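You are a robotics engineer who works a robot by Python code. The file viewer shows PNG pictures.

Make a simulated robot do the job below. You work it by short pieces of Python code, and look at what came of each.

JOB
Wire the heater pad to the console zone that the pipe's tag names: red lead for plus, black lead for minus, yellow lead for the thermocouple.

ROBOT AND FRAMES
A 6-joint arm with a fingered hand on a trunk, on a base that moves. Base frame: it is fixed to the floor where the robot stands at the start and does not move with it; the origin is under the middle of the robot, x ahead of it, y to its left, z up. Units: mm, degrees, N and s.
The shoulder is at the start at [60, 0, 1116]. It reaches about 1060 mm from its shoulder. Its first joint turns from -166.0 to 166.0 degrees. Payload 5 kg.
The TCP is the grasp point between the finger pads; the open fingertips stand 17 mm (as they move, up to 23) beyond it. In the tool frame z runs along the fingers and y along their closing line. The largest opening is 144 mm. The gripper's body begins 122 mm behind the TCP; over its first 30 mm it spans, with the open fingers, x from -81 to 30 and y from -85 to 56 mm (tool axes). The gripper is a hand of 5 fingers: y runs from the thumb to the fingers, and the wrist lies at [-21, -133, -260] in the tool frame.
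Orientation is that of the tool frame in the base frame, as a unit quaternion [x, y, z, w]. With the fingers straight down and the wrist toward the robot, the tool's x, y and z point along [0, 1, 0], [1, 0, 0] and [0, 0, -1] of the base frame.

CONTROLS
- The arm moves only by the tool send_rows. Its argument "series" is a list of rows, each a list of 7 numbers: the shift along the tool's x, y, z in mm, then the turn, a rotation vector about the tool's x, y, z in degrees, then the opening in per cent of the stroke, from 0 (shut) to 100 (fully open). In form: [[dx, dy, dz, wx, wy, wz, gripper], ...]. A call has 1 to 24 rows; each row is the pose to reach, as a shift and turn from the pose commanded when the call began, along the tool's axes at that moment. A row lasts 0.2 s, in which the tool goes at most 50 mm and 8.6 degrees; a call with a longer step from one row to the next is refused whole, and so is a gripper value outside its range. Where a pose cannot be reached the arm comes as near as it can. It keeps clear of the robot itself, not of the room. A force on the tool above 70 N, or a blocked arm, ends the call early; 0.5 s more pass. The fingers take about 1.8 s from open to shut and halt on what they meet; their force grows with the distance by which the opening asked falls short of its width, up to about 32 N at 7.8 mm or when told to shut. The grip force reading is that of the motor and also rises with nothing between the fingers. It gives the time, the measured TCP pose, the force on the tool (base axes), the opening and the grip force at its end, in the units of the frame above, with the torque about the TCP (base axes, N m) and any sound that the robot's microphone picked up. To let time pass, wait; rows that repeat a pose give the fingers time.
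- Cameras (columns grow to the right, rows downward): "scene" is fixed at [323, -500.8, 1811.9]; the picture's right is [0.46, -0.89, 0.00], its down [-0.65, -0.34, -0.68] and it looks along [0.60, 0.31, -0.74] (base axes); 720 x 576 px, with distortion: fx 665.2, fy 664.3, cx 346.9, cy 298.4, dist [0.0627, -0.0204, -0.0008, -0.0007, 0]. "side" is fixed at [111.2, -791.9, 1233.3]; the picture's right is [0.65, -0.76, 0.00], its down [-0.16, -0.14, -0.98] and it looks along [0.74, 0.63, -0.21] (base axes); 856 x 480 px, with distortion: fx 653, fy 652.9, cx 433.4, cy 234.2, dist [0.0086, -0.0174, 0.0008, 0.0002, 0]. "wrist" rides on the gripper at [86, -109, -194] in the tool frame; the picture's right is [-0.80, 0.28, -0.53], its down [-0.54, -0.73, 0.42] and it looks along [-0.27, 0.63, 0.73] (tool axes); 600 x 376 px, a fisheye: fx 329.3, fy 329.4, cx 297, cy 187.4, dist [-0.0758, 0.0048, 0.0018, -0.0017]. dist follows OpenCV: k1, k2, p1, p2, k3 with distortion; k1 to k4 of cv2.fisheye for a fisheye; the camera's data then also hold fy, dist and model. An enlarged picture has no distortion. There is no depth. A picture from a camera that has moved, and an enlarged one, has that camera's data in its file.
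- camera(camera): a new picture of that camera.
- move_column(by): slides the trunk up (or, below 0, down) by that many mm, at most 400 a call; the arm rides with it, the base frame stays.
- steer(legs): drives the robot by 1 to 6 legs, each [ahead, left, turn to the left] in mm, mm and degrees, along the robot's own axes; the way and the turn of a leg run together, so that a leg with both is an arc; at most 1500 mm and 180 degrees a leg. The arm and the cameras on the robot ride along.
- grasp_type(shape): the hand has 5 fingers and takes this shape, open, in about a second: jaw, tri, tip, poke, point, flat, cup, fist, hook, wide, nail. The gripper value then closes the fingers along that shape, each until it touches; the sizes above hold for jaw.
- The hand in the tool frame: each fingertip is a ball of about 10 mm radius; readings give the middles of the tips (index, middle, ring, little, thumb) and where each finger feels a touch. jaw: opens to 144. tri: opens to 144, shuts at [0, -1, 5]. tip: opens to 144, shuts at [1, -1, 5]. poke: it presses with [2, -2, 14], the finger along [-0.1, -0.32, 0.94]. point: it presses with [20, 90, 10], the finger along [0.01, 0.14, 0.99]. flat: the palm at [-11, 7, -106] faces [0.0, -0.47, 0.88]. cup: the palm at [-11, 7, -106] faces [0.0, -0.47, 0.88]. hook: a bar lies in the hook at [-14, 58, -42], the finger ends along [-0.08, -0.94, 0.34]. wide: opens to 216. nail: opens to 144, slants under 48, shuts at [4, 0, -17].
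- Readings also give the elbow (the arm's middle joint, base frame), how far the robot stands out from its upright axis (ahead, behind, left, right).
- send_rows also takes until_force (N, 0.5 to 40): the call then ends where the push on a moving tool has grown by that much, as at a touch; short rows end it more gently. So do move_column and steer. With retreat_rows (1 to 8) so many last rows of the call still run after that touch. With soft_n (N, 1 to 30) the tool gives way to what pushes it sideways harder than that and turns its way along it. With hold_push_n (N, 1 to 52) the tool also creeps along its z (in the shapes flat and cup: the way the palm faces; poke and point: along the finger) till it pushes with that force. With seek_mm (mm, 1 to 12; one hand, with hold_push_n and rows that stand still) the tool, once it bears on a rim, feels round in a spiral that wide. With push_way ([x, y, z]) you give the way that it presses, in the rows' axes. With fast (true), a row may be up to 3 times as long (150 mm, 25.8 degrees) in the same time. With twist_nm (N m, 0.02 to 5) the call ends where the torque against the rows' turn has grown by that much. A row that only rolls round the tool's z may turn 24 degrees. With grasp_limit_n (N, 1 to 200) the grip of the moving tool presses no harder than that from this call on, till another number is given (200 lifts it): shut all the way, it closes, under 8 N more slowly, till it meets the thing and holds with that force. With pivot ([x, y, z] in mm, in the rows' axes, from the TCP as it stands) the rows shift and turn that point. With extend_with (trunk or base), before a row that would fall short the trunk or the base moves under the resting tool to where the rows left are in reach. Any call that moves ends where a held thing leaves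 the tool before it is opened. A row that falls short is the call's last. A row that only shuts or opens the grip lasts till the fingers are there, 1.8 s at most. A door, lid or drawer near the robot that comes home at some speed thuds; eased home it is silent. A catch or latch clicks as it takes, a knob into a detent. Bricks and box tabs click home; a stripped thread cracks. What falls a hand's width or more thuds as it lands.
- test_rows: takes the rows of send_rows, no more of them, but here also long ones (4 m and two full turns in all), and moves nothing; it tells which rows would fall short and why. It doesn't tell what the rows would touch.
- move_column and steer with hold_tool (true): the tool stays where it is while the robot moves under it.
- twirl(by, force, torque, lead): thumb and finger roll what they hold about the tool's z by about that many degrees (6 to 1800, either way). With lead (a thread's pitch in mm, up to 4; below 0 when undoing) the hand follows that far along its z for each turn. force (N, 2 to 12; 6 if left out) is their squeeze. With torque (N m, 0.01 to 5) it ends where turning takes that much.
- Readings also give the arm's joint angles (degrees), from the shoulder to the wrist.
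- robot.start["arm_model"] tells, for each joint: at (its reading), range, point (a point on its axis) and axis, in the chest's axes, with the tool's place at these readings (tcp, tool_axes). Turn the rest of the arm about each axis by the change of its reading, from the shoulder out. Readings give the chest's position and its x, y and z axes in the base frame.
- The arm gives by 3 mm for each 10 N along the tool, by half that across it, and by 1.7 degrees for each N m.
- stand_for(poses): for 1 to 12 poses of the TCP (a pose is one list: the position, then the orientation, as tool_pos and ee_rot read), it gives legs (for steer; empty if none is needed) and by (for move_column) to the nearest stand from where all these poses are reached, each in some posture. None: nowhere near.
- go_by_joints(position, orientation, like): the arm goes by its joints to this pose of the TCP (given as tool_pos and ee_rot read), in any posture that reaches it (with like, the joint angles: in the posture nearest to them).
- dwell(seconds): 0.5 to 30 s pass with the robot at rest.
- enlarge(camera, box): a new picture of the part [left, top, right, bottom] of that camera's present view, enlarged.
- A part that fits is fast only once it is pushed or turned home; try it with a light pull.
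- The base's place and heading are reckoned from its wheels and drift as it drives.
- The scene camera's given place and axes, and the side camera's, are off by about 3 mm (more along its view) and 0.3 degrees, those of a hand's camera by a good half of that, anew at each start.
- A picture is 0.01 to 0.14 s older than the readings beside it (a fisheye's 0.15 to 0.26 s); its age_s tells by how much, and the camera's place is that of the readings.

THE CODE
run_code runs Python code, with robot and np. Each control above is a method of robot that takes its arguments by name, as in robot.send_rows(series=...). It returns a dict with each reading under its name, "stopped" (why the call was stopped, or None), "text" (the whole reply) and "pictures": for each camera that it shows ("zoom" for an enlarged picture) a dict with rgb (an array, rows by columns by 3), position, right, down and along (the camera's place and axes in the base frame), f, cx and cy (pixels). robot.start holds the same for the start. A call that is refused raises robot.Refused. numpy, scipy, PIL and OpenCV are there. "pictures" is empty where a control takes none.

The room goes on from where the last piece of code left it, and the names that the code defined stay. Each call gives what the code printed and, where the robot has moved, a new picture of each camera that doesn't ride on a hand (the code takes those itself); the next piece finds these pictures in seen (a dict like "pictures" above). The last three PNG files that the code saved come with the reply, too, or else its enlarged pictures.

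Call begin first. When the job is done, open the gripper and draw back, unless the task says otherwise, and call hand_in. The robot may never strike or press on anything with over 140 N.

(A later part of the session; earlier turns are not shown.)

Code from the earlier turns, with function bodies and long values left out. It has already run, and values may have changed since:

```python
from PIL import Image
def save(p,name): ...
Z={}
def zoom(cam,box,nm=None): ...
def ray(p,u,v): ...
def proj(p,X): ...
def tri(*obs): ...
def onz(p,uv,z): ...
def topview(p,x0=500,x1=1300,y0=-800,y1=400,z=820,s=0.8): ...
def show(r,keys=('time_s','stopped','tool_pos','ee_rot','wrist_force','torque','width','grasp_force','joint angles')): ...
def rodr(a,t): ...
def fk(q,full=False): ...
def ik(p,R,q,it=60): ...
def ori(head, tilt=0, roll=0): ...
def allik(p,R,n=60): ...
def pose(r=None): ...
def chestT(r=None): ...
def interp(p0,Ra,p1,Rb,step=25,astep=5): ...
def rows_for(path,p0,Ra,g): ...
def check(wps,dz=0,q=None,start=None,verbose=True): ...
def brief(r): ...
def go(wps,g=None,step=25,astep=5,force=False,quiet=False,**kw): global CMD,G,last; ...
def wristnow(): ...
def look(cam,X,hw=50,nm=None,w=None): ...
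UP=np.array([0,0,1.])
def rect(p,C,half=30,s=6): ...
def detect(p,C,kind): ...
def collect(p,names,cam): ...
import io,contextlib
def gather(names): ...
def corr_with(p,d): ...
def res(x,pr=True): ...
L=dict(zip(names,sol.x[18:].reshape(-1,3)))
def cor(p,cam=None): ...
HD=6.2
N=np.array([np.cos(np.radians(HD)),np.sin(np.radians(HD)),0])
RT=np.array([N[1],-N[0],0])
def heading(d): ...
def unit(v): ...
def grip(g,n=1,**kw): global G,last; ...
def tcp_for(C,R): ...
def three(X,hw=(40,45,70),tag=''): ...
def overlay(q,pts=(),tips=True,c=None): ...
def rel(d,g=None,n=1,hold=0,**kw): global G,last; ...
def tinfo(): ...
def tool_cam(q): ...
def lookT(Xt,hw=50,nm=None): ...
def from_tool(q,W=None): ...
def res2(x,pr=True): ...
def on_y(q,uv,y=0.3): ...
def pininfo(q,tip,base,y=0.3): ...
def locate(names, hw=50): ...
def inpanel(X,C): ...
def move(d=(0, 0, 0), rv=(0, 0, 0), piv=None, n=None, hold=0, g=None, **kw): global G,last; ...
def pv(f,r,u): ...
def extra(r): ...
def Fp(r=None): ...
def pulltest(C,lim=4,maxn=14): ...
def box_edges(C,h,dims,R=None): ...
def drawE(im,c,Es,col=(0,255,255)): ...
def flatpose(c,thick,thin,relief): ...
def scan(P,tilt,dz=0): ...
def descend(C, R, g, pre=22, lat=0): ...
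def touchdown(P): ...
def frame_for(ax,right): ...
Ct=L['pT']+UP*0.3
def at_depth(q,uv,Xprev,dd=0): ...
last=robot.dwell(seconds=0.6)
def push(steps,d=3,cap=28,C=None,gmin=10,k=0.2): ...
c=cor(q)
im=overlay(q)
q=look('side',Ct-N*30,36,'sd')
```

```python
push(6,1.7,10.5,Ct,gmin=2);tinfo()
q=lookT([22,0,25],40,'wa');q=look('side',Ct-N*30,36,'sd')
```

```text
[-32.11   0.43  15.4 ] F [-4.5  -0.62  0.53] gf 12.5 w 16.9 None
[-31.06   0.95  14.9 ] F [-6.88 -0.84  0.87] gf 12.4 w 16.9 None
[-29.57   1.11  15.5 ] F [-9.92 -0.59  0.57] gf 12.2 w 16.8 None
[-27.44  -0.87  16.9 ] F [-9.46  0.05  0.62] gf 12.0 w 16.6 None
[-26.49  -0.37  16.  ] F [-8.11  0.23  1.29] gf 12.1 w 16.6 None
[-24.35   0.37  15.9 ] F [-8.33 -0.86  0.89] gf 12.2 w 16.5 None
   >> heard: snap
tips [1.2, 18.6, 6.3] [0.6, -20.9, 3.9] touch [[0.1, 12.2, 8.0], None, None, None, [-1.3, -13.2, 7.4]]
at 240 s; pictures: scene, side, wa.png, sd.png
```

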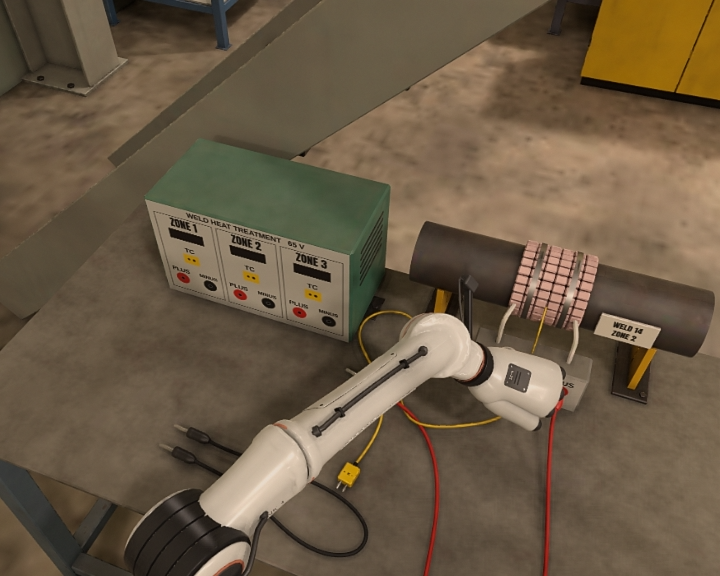

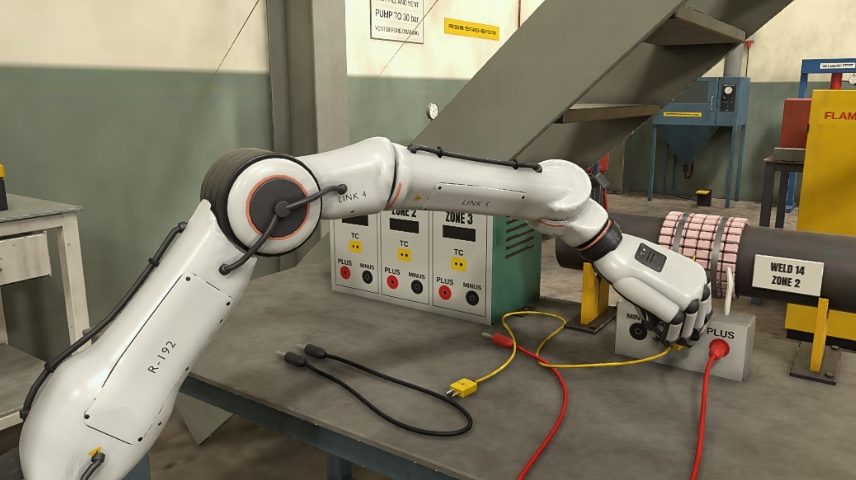

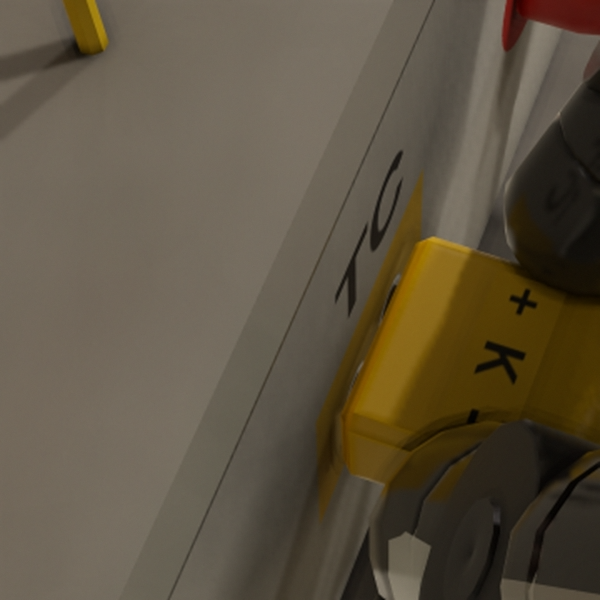

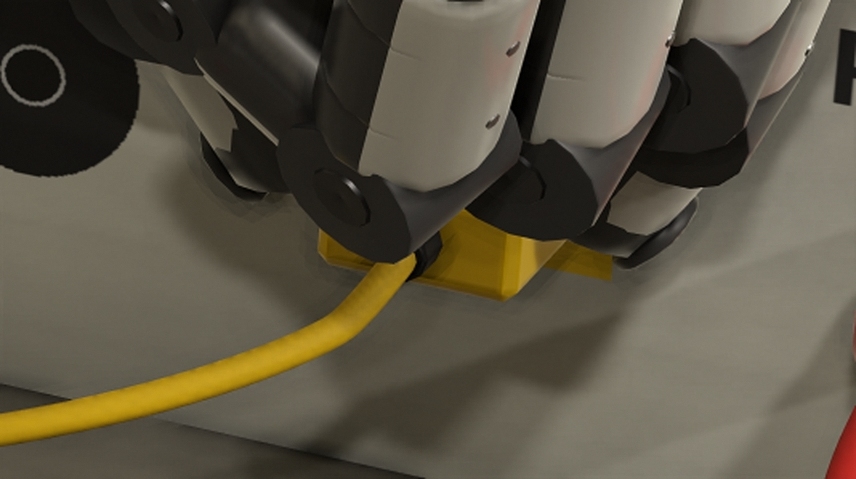

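```python
push(3,1.5,13,Ct,gmin=2);tinfo()
q=lookT([22,0,25],40,'wa')
pulltest(Ct,lim=1.5)
move(pv(1,0,0),n=1)
grip(23,2);brief(last);extra(last)
move(pv(-12,0,45),n=5)
move(pv(-70,0,30),n=5)
q=look('wrist',L['pT']-N*15,60,'wb');q=look('side',L['pT']-N*15,55,'sd')
```

```text
[-23.79   1.64  14.8 ] F [-9.22 -0.64  1.55] gf 12.2 w 16.5 None
[-18.74  -0.43  18.5 ] F [-2.72  2.    5.24] gf 11.8 w 13.8 None
[-18.28   0.93  20.8 ] F [-1.76  1.99  4.81] gf 11.9 w 11.5 None
tips [1.1, 11.3, 4.5] [3.4, -12.6, 3.1] touch [[-5.6, 10.3, 13.9], None, None, None, [-4.3, -13.4, 13.7]]
[-18.29   1.03  20.9 ] F [0.61 1.76 2.88] gf 11.5
[-18.75   0.67  20.8 ] F [3.74 2.71 4.08] gf 12.0
t 245.6 stop None p [1054.4 -466.5  884. ] F [0.8, -1.2, 5.2] T [0.0, -0.01, -0.06] w 11.4 gf 12.1 q [15.4, 32.7, 0.0, 66.5, -50.5, 53.6, 81.5]
t 248.1 stop None p [1054.  -465.6  883.1] F [0.5, -0.37, 0.45] T [-0.02, -0.02, 0.0] w 31.7 gf 0.1 q [15.4, 32.7, 0.0, 66.5, -50.4, 53.7, 81.3]
t 249.5 stop None p [1041.2 -469.3  923.4] F [0.6, 0.5, 0.1] T [-0.03, 0.04, -0.01] w 31.8 gf 0.2 q [16.0, 30.1, 0.0, 64.9, -49.0, 57.5, 76.3]
t 250.9 stop None p [ 970.6 -473.9  953.4] F [0.0, 0.0, 0.2] T [0.02, 0.03, 0.02] w 31.8 gf 0.0 q [18.6, 18.1, 0.0, 77.8, -46.6, 55.1, 74.6]
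at 251 s; pictures: scene, side, wa.png, wb.png, sd.png
```

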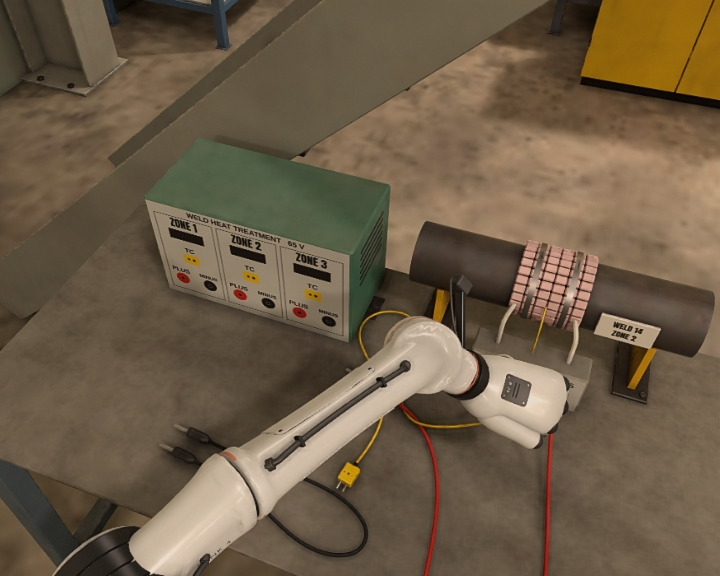

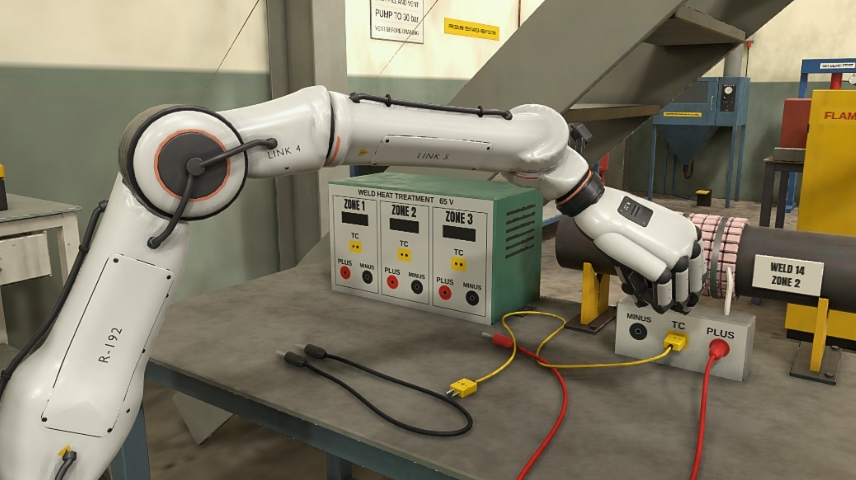

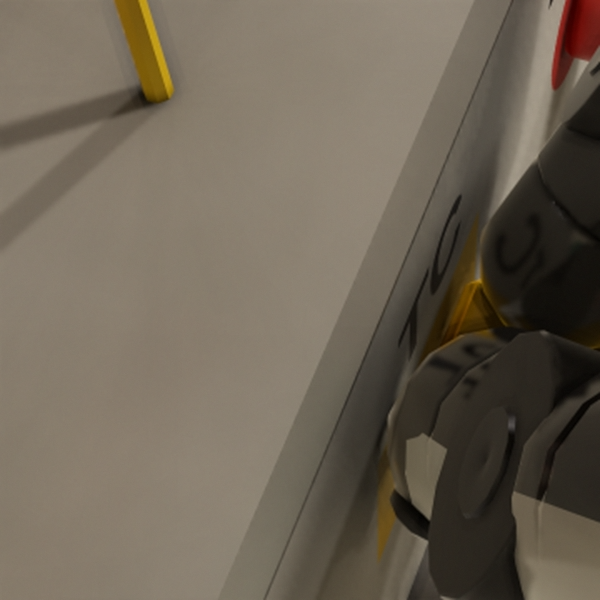

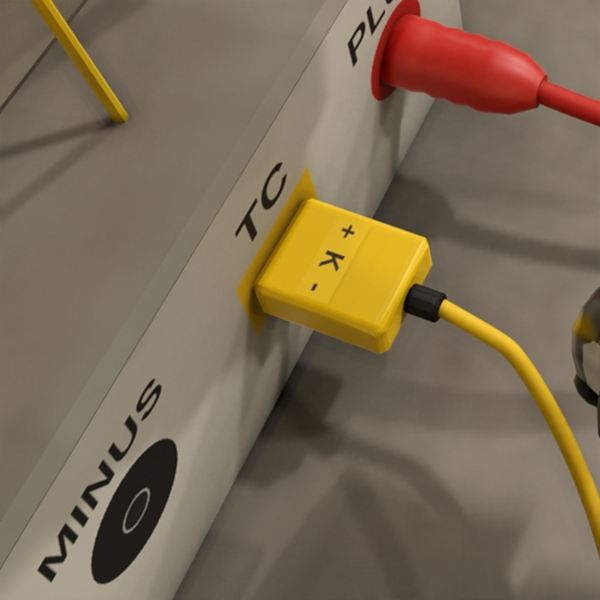

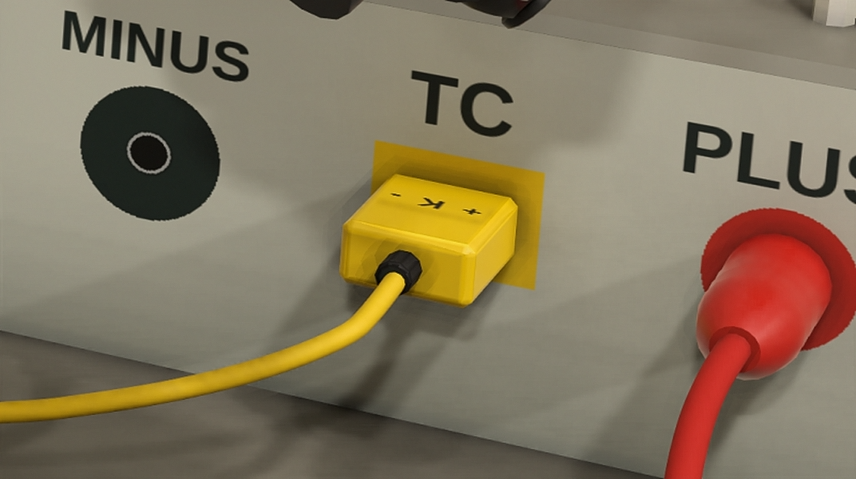

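```python
pt,Rt=locate(['pM'])
qw=dict(Z['wb']);qw['tool']=(pt,Rt);cw=from_tool(qw);cd=cor(Z['sd'])
for n,a_,b_ in [('K',(332,261),(433,204)),('+',(347,232),(472,212)),('-',(314,287),(396,195))]:
    X,e=tri((cw,a_),(cd,b_));print(n,inpanel(X,Ct),e)
Image.fromarray(drawE(Z['wb']['rgb'].copy(),cw,box_edges(Ct-N*16.5,HD,(33,25.4,12.7)))).save('o1.png')
go([([880,-400,1000],ori(10,20)),([800,-100,1050],ori(10,0))])
s_=robot.camera(camera='scene')['pictures']['scene']
Image.fromarray(topview(cor(s_,'scene'),600,1250,-700,200,820,1.1)).save('top.png')
q=look('scene',[950,-190,825],60,'sc')
```

```text
locate dp [ 2.73 -0.68  1.24] [('pM', np.float64(0.01))]
K [-14.57  -1.04   6.21] [0.26 0.26]
+ [-14.54   6.39   6.22] [0.16 0.16]
- [-13.83  -8.12   6.35] [0.1 0.1]
t 255.7 stop None p [ 802.8 -100.7 1048. ] F [-0.9, 0.0, 0.0] T [-0.03, 0.0, 0.0] w 31.8 gf 0.1 q [-23.0, 14.4, 0.0, 62.9, -90.5, 137.9, 40.2]
at 256 s; pictures: scene, side, o1.png, top.png, sc.png
```

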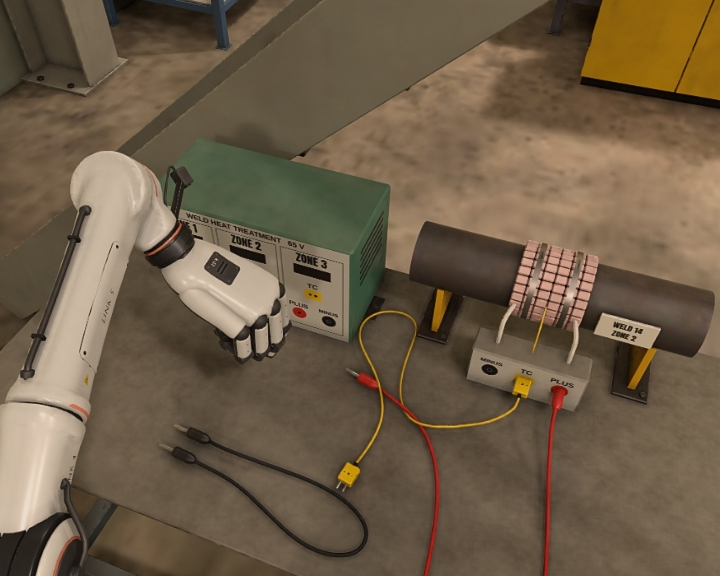

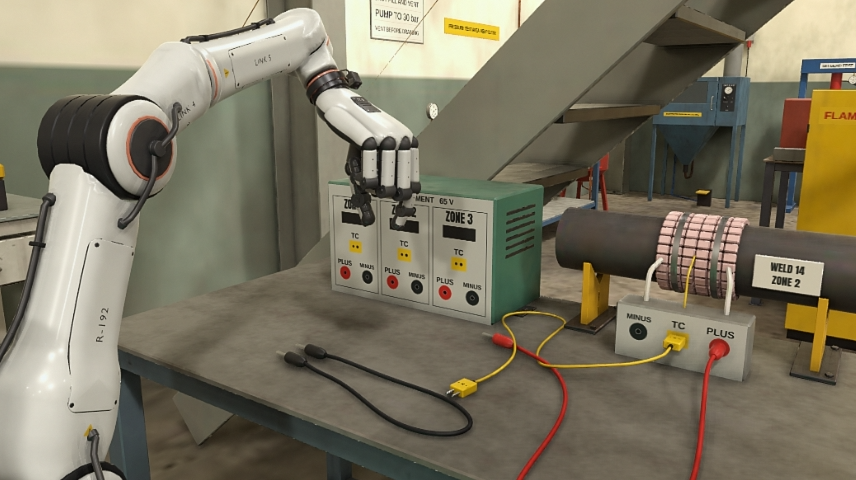

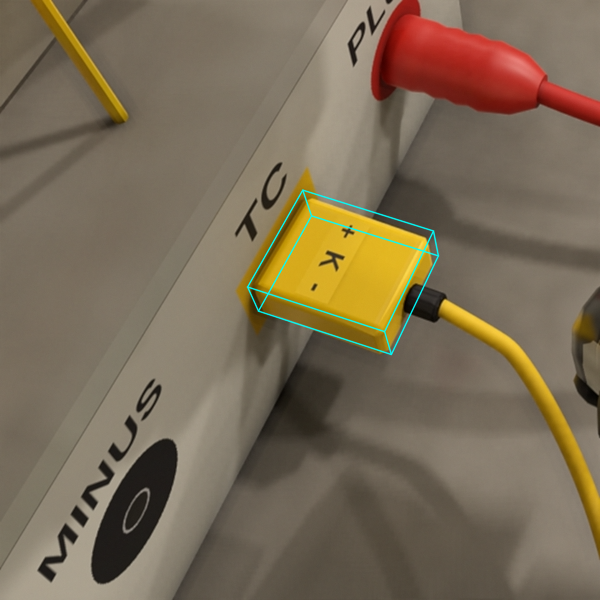

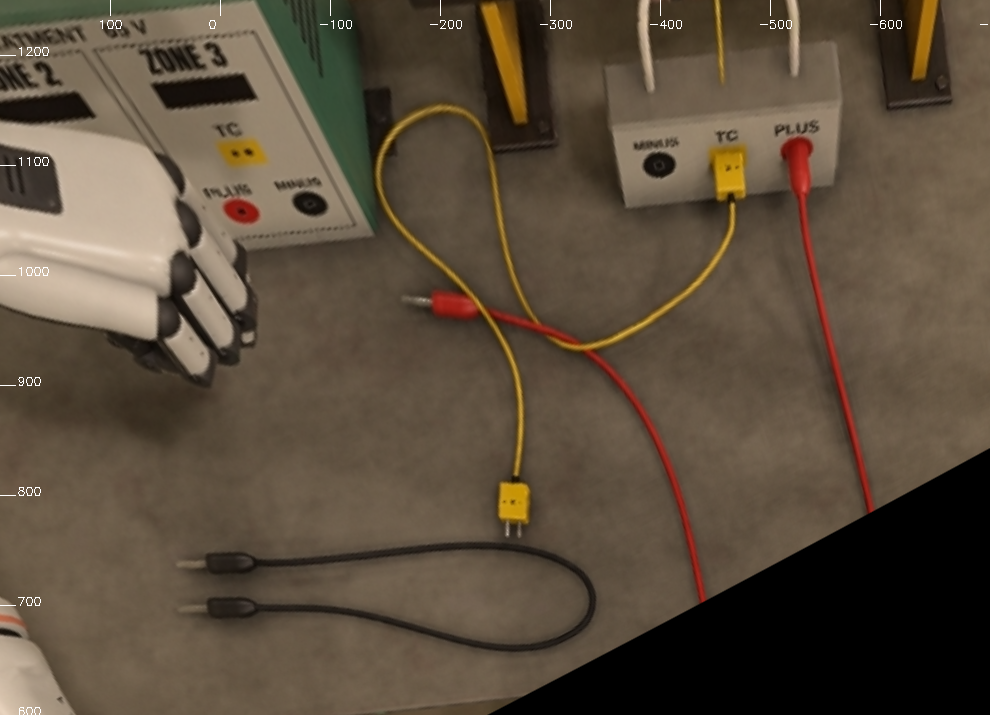

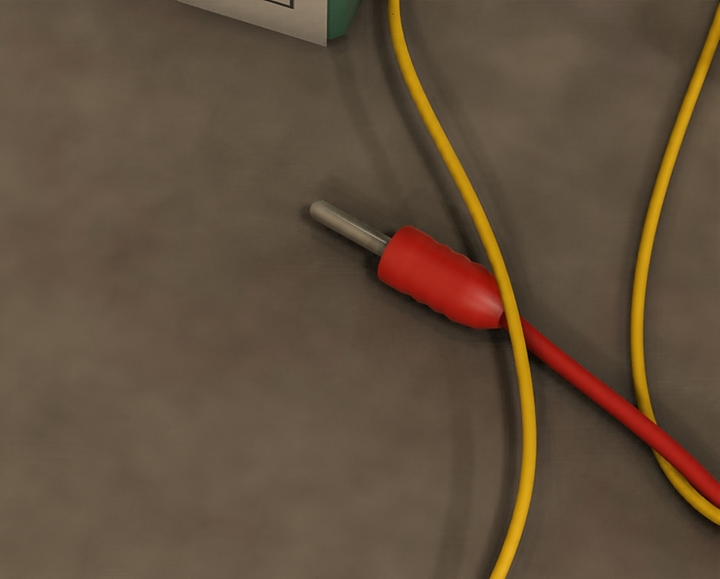

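```python
q=look('side',[975,-205,828],50,'sd');cd=cor(q);cs=cor(Z['sc'])
def curve3d(cs,uvs,cd,col):
    # for scene pixels on a lead find the height at which the side picture shows that colour
    f=Z['sd']['rgb'].astype(float);m=(f[...,2]<0.45*f[...,1])&(f[...,0]>110)&(f[...,1]>0.6*f[...,0])
    for uv in uvs:
        zs=np.arange(818,860,0.5);P=np.array([onz(cs,uv,z) for z in zs]);U=np.round(proj(cd,P)).astype(int)
        ok=[0<=u<856 and 0<=v<479 and m[v,u] for u,v in U]
        print(uv,P[ok].mean(0) if any(ok) else None,zs[ok][[0,-1]] if any(ok) else '')
curve3d(cs,[(412,85),(445,150),(478,215),(503,280),(520,350),(529,430)],cd,'y')
print(onz(cs,(317,209),827.3),onz(cs,(510,314),827.3))
```

```text
(412, 85) [1020.26 -178.57  839.5 ] [828.5 850.5]
(445, 150) [1005.28 -197.44  835.5 ] [830. 841.]
(478, 215) [ 989.27 -216.52  833.5 ] [825.5 841.5]
(503, 280) [ 972.55 -233.03  831.5 ] [818. 845.]
(520, 350) [ 946.94 -250.47  839.75] [821.5 858. ]
(529, 430) [ 926.31 -263.45  834.75] [827.  842.5]
[ 972.68 -170.41  827.3 ] [ 965.18 -239.08  827.3 ]
at 256 s; pictures: sd.png
```

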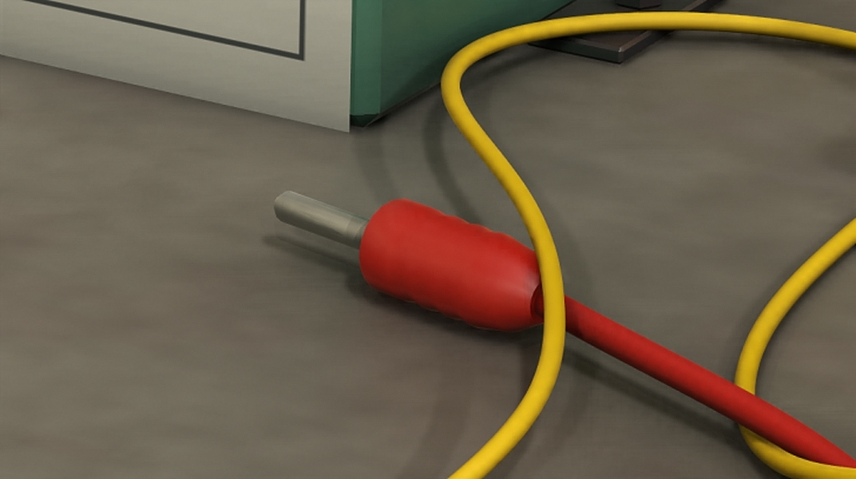

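```python
tip_,rear_=onz(cs,(317,209),827.3),onz(cs,(510,314),827.3);a=unit(tip_-rear_);hd=heading(a);print(hd)
Rg=ori(hd,30);Cg=tip_-a*47
go([([880,-150,980],ori(50,20)),([950,-170,920],Rg)],g=21)
P=descend(Cg+a*50,Rg,21,lat=0)
move([0,0,841-pose()[0][2]],n=6,until_force=3)
move(-a*50,n=12,until_force=3)
qs=three(Cg+[0,0,5],hw=(40,45,60))
```

```text
83.76861665462586
t 260.3 stop None p [ 951.1 -168.4  921.2] F [0.4, -0.9, -0.6] T [-0.01, -0.01, 0.0] w 30.7 gf 0.1 q [13.6, 14.6, 0.0, 87.1, 24.9, 55.7, -31.3]
t 261.2 stop None p [ 971.3 -169.6  894. ] F [-0.7, -0.3, -0.2] T [0.03, -0.01, -0.01] w 30.7 gf 0.3 q [13.2, 18.4, 0.0, 85.6, 26.9, 53.3, -32.4]
t 264.6 stop None p [ 973.8 -171.3  842.2] F [0.3, 0.2, 0.3] T [-0.01, -0.02, 0.07] w 30.7 gf 0.0 q [13.4, 20.4, 0.0, 90.4, 34.5, 47.4, -38.3]
t 267.5 stop None p [ 967.9 -221.5  845.5] F [0.1, -0.3, 0.3] T [-0.01, 0.0, 0.01] w 30.7 gf 0.0 q [18.4, 21.6, 0.0, 88.5, 34.2, 52.1, -43.5]
at 268 s; pictures: scene, side, sc.png, sd.png, wr.png
```

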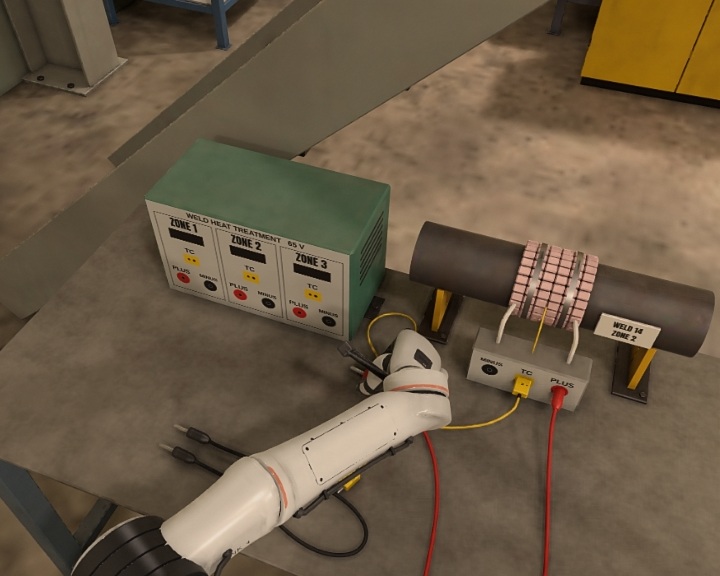

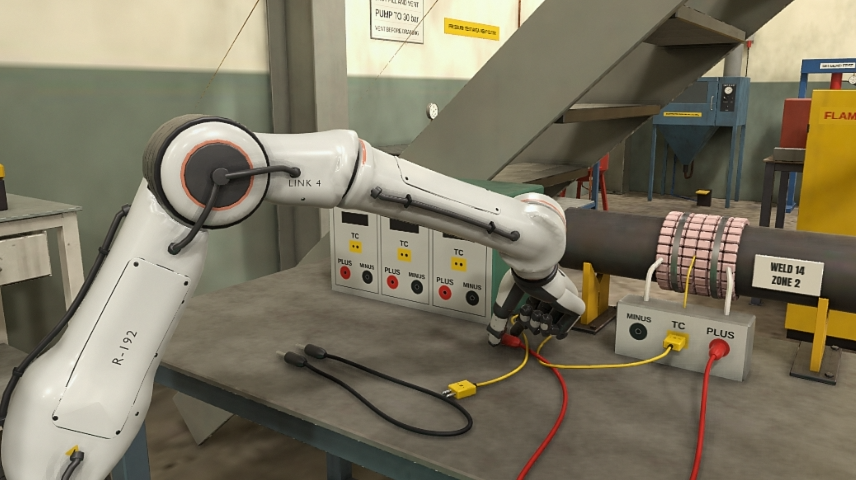

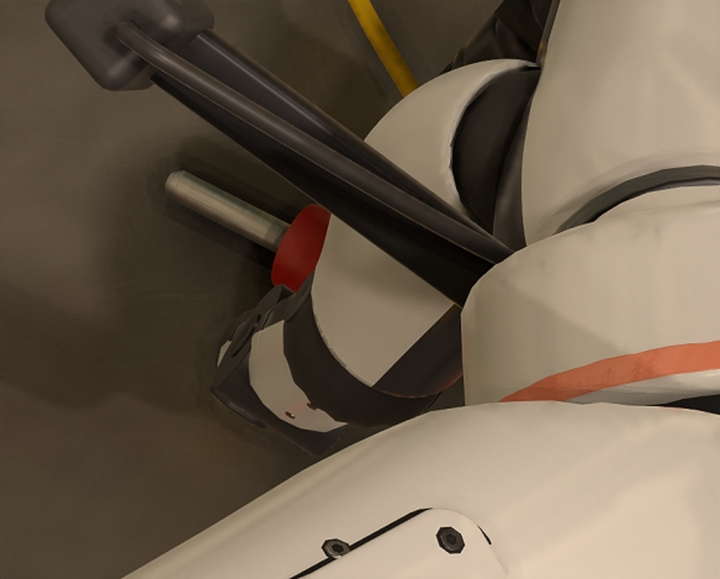

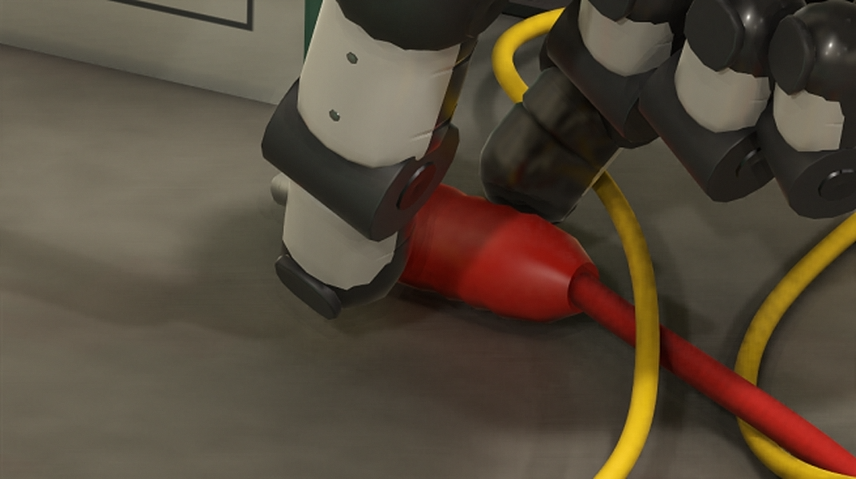

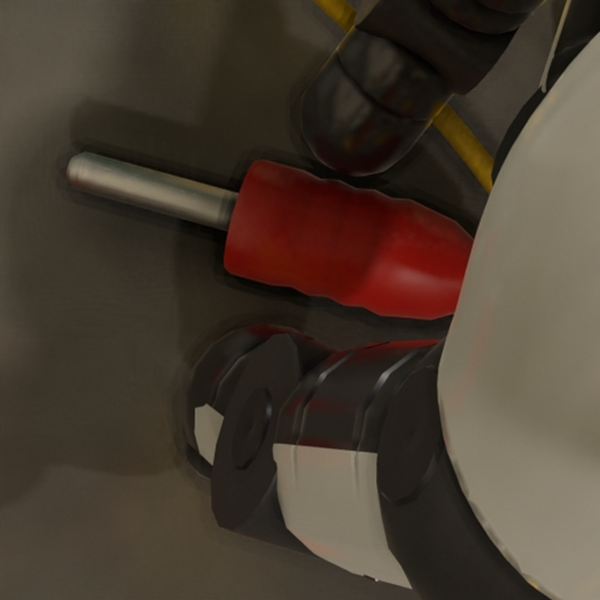

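```python
move(-a*4,n=2)
move([0,0,-11],n=11,until_force=3);tinfo()
move([0,0,-1.2],n=1)
grip(0,4,grasp_limit_n=14);brief(last);tinfo()
q=lookT([15,0,15],50,'r_tab')
move(a*20+[0,0,8],n=5,hold=2);tinfo()
grip(0,3,grasp_limit_n=14);brief(last)
q=lookT([15,0,15],50,'wa');q=look('side',pose()[0],50,'sd')
```

```text
t 268.4 stop None p [ 968.7 -223.3  844.4] F [-0.7, 0.7, 0.0] T [0.0, 0.0, 0.06] w 30.7 gf 0.0 q [18.7, 21.9, 0.0, 88.3, 34.2, 52.3, -43.8]
t 270.4 stop stopped in row 7: the force on the tool changed by as much as was asked; the commanded pose now lies on the row's line, as far along as the tool got p [ 968.2 -224.1  838.6] F [-0.1, 0.3, 0.9] T [-0.02, 0.0, 0.0] w 30.9 gf 0.0 q [18.6, 22.0, 0.0, 88.8, 34.8, 51.8, -44.2]
tips [0.0, 25.6, 6.2] [-0.8, -26.6, 4.2] touch [None, None, None, None, [-8.0, -28.2, 15.7]]
t 270.8 stop None p [ 968.2 -224.5  839. ] F [0.2, -0.8, 2.7] T [0.03, 0.05, 0.0] w 28.0 gf 0.0 q [18.7, 22.0, 0.0, 88.7, 34.8, 51.8, -44.3]
t 272.7 stop None p [ 969.  -224.   837.8] F [-0.15, 0.05, 2.86] T [-0.01, -0.01, -0.01] w 11.5 gf 13.8 q [18.7, 22.1, 0.0, 88.7, 34.9, 51.8, -44.4]
tips [1.0, 16.0, 5.6] [1.5, -17.8, 3.7] touch [[-0.9, 8.4, 7.3], None, None, None, [0.8, -10.0, 8.4]]
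t 274.2 stop None p [ 970.  -204.4  845.6] F [-0.02, 0.09, -0.37] T [-0.03, 0.01, -0.01] w 10.5 gf 6.4 q [16.7, 21.1, 0.0, 89.0, 33.9, 50.6, -41.4]
tips [1.0, 16.0, 5.6] [1.3, -16.3, 5.6] touch [[-1.7, 8.8, 6.9], None, None, None, [-0.3, -9.4, 9.0]]
t 274.9 stop None p [ 969.9 -204.4  845.5] F [0.1, -0.19, -0.13] T [0.0, 0.0, 0.01] w 10.5 gf 6.3 q [16.7, 21.1, 0.0, 89.0, 34.0, 50.7, -41.4]
at 275 s; pictures: scene, side, r_tab.png, wa.png, sd.png
```

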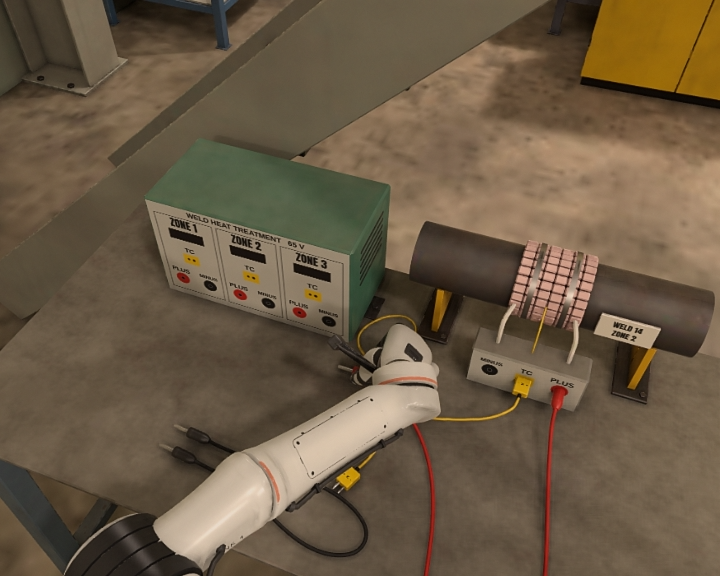

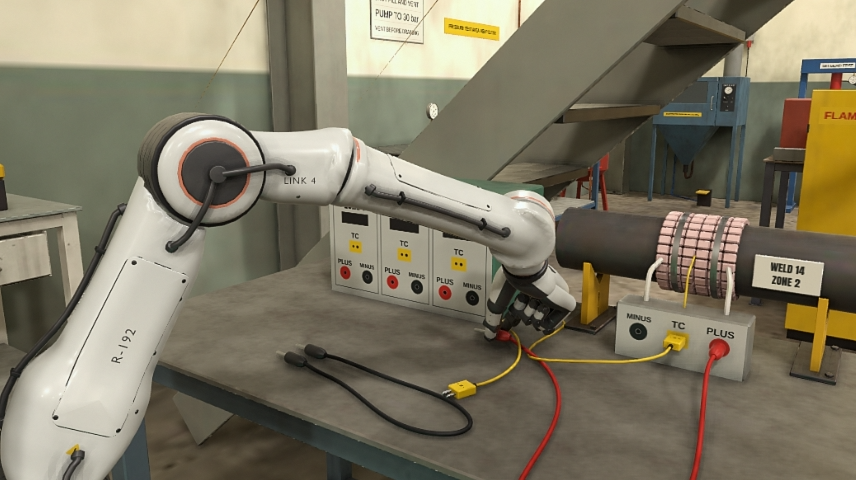

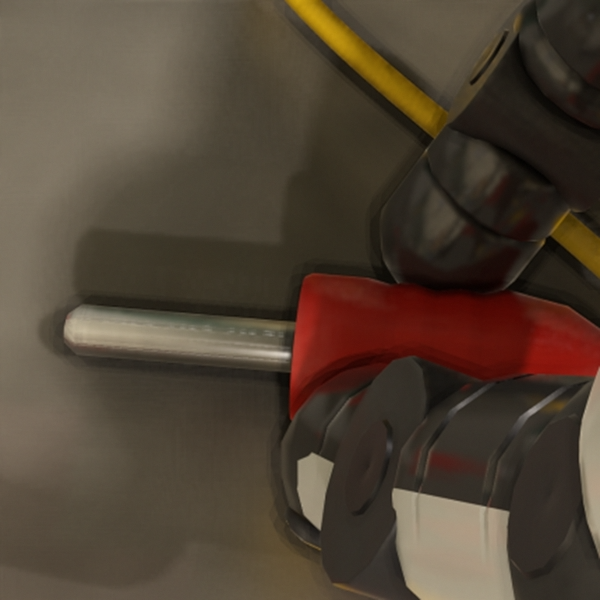

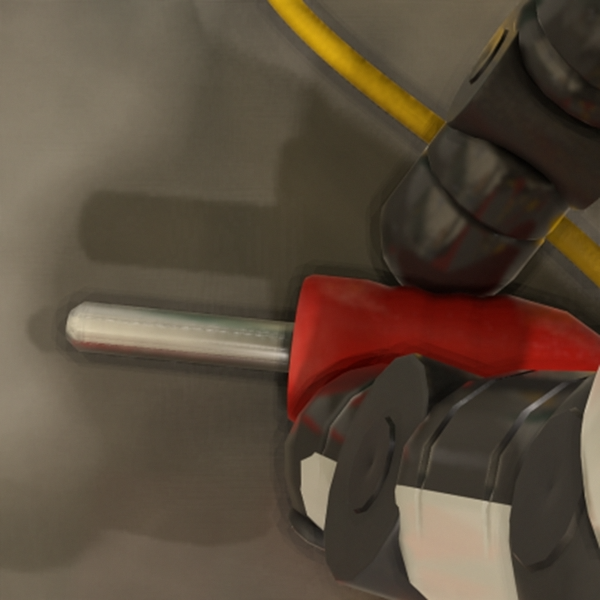

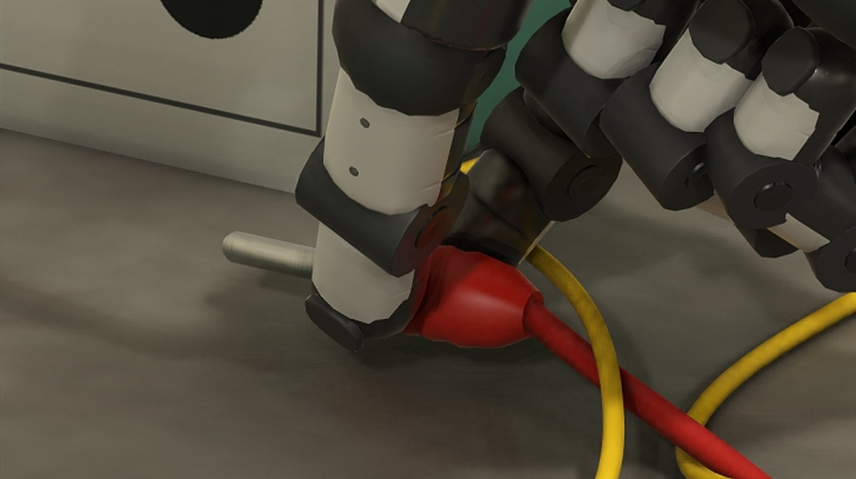

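```python
go([([945,-150,848],ori(84,30)),([905,-50,848],ori(70,30)),([900,-10,848],ori(55,30))],step=10,astep=3);tinfo()
q=lookT([15,0,15],50,'wa')
```

```text
STOPPED stopped in row 10: the held thing left the tool; the commanded pose is now the measured one
t 277.3 stop stopped in row 10: the held thing left the tool; the commanded pose is now the measured one p [ 936.2 -127.8  847.1] F [-0.7, 0.1, -0.7] T [-0.04, 0.0, -0.02] w 0.0 gf 6.4 q [8.9, 12.2, 0.0, 100.6, 33.9, 40.3, -30.0]
tips [1.9, 9.3, 5.9] [-0.5, -10.5, 4.8] touch None
at 277 s; pictures: scene, side, wa.png
```

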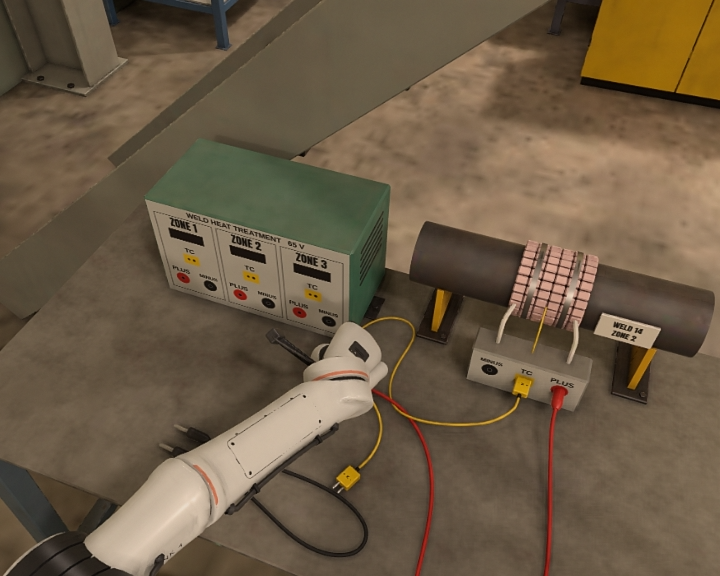

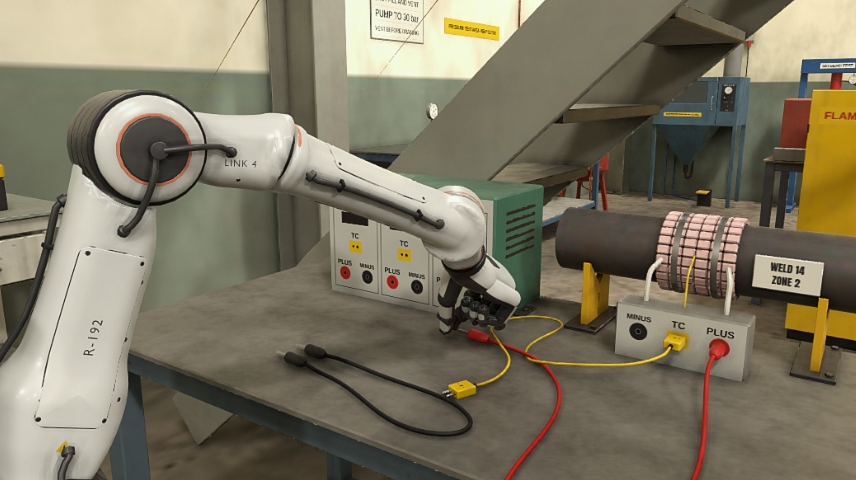

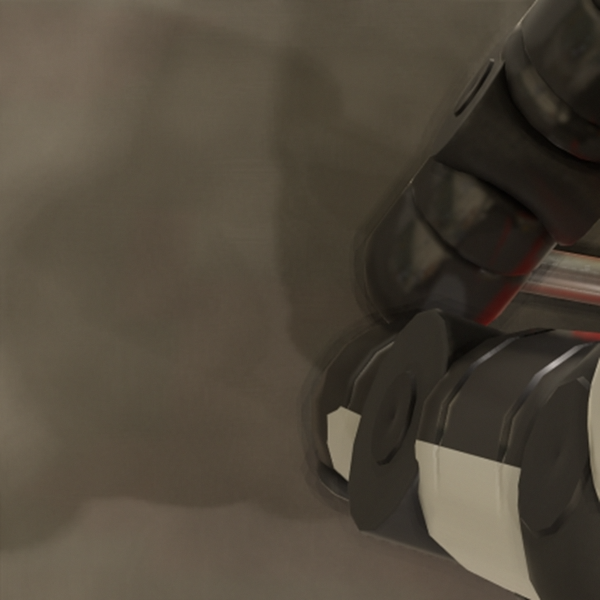

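```python
move([0,0,40],n=4)
go([([880,-60,950],ori(50,20)),([800,-50,1020],ori(20,10))],g=21)
q=look('scene',[945,-170,825],55,'sc');q=look('side',[945,-170,828],50,'sd')
```

```text
t 278.6 stop None p [ 934.8 -128.   888.5] F [0.9, -0.3, -0.7] T [-0.03, 0.01, -0.01] w 0.0 gf 13.7 q [8.8, 10.3, 0.0, 97.1, 27.7, 44.9, -25.2]
t 282.0 stop None p [ 800.3  -50.4 1017.9] F [-0.9, 0.9, -0.4] T [0.0, -0.02, -0.01] w 31.0 gf 0.1 q [-29.0, 3.4, 0.0, 82.2, -73.7, 109.9, 65.1]
at 282 s; pictures: scene, side, sc.png, sd.png
```

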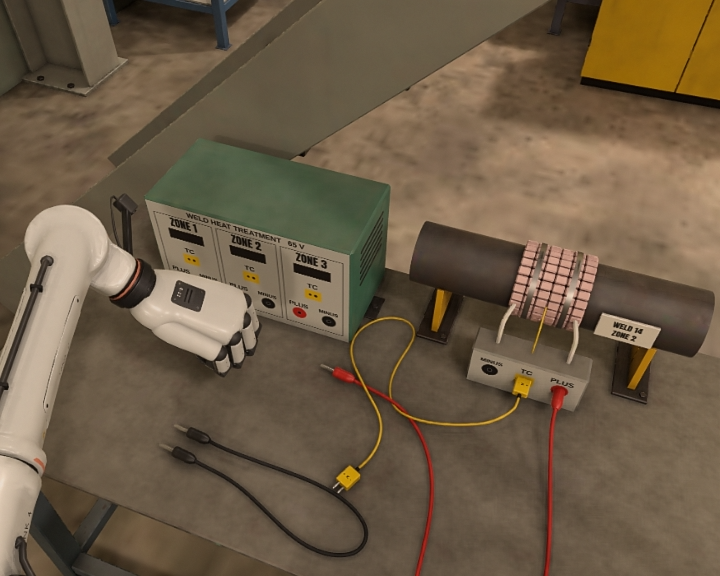

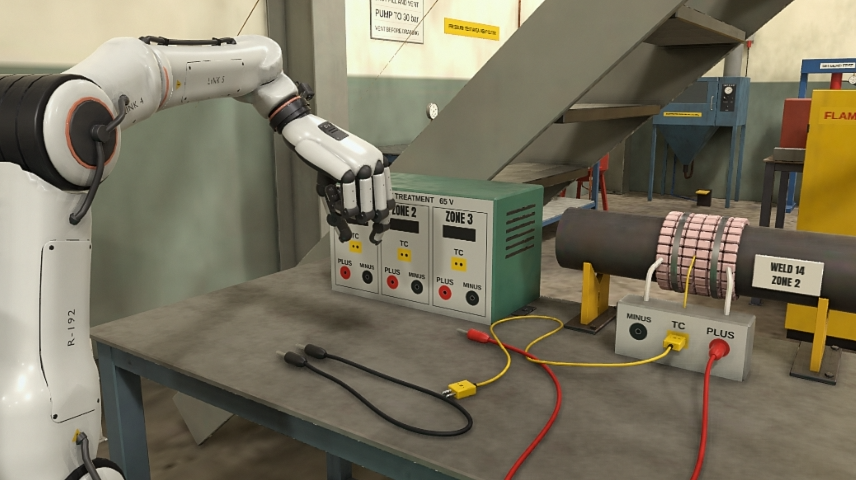

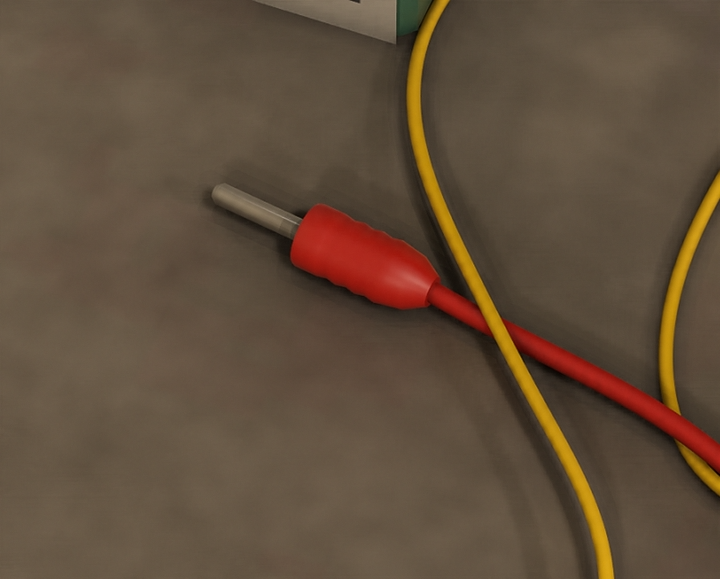

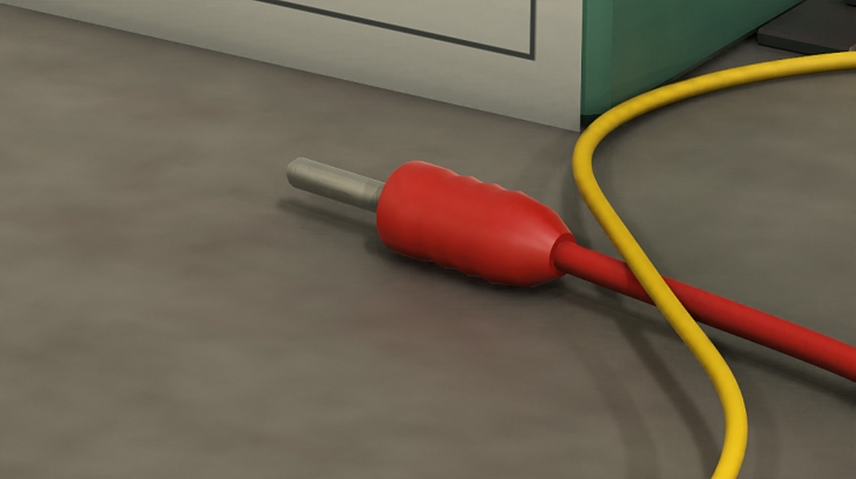

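```python
cs,cd=cor(Z['sc']),cor(Z['sd'])
tip_,e=tri((cs,(219,194)),(cd,(295,172)));rear_,e2=tri((cs,(437,294)),(cd,(563,254)));print(tip_,e,rear_,e2)
a=unit((tip_-rear_)*[1,1,0]);hd=heading(a);print(hd)
Rg=ori(hd,28);Cg=tip_-a*46
go([([880,-110,960],ori(55,20)),([940,-140,920],Rg)],g=23)
P=descend(Cg+a*28,Rg,23,lat=0.7)
move([0,0,842-pose()[0][2]],n=6,until_force=3)
move(-a*28,n=8,until_force=3)
move([0,0,-11],n=11,until_force=3);tinfo()
q=lookT([15,0,15],55,'wa');q=look('side',Cg,45,'sd')
```

```text
[ 959.19 -124.62  827.21] [0.31 0.31] [ 956.44 -194.18  828.04] [0.67 0.67]
87.7343866755503
t 285.5 stop None p [ 941.5 -141.6  919.5] F [-0.4, 0.3, -0.3] T [-0.03, 0.01, 0.0] w 32.2 gf 0.1 q [11.0, 13.9, 0.0, 87.5, 23.3, 56.9, -33.0]
t 286.3 stop None p [ 957.5 -144.5  894. ] F [-0.4, -0.5, 0.2] T [-0.04, -0.03, -0.05] w 32.2 gf 0.0 q [10.9, 16.7, 0.0, 87.5, 25.9, 53.5, -34.0]
t 289.9 stop None p [ 960.3 -143.4  842. ] F [-0.5, 0.2, -0.1] T [0.0, -0.03, 0.02] w 32.2 gf 0.1 q [11.0, 18.9, 0.0, 91.8, 32.2, 48.2, -39.4]
t 291.9 stop None p [ 957.9 -172.   843.5] F [0.0, -0.2, 0.0] T [-0.01, -0.02, 0.02] w 32.2 gf 0.1 q [13.8, 19.7, 0.0, 90.6, 32.3, 50.8, -42.5]
t 293.9 stop stopped in row 7: the force on the tool changed by as much as was asked; the commanded pose now lies on the row's line, as far along as the tool got p [ 957.4 -172.5  839.6] F [0.6, 1.4, 1.8] T [0.01, 0.06, -0.02] w 32.5 gf 0.0 q [13.9, 19.9, 0.0, 91.0, 32.6, 50.5, -42.9]
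tips [-0.6, 25.4, 6.9] [0.7, -28.6, 4.6] touch [None, None, None, None, [-7.4, -30.1, 17.6]]
at 294 s; pictures: scene, side, wa.png, sd.png
```

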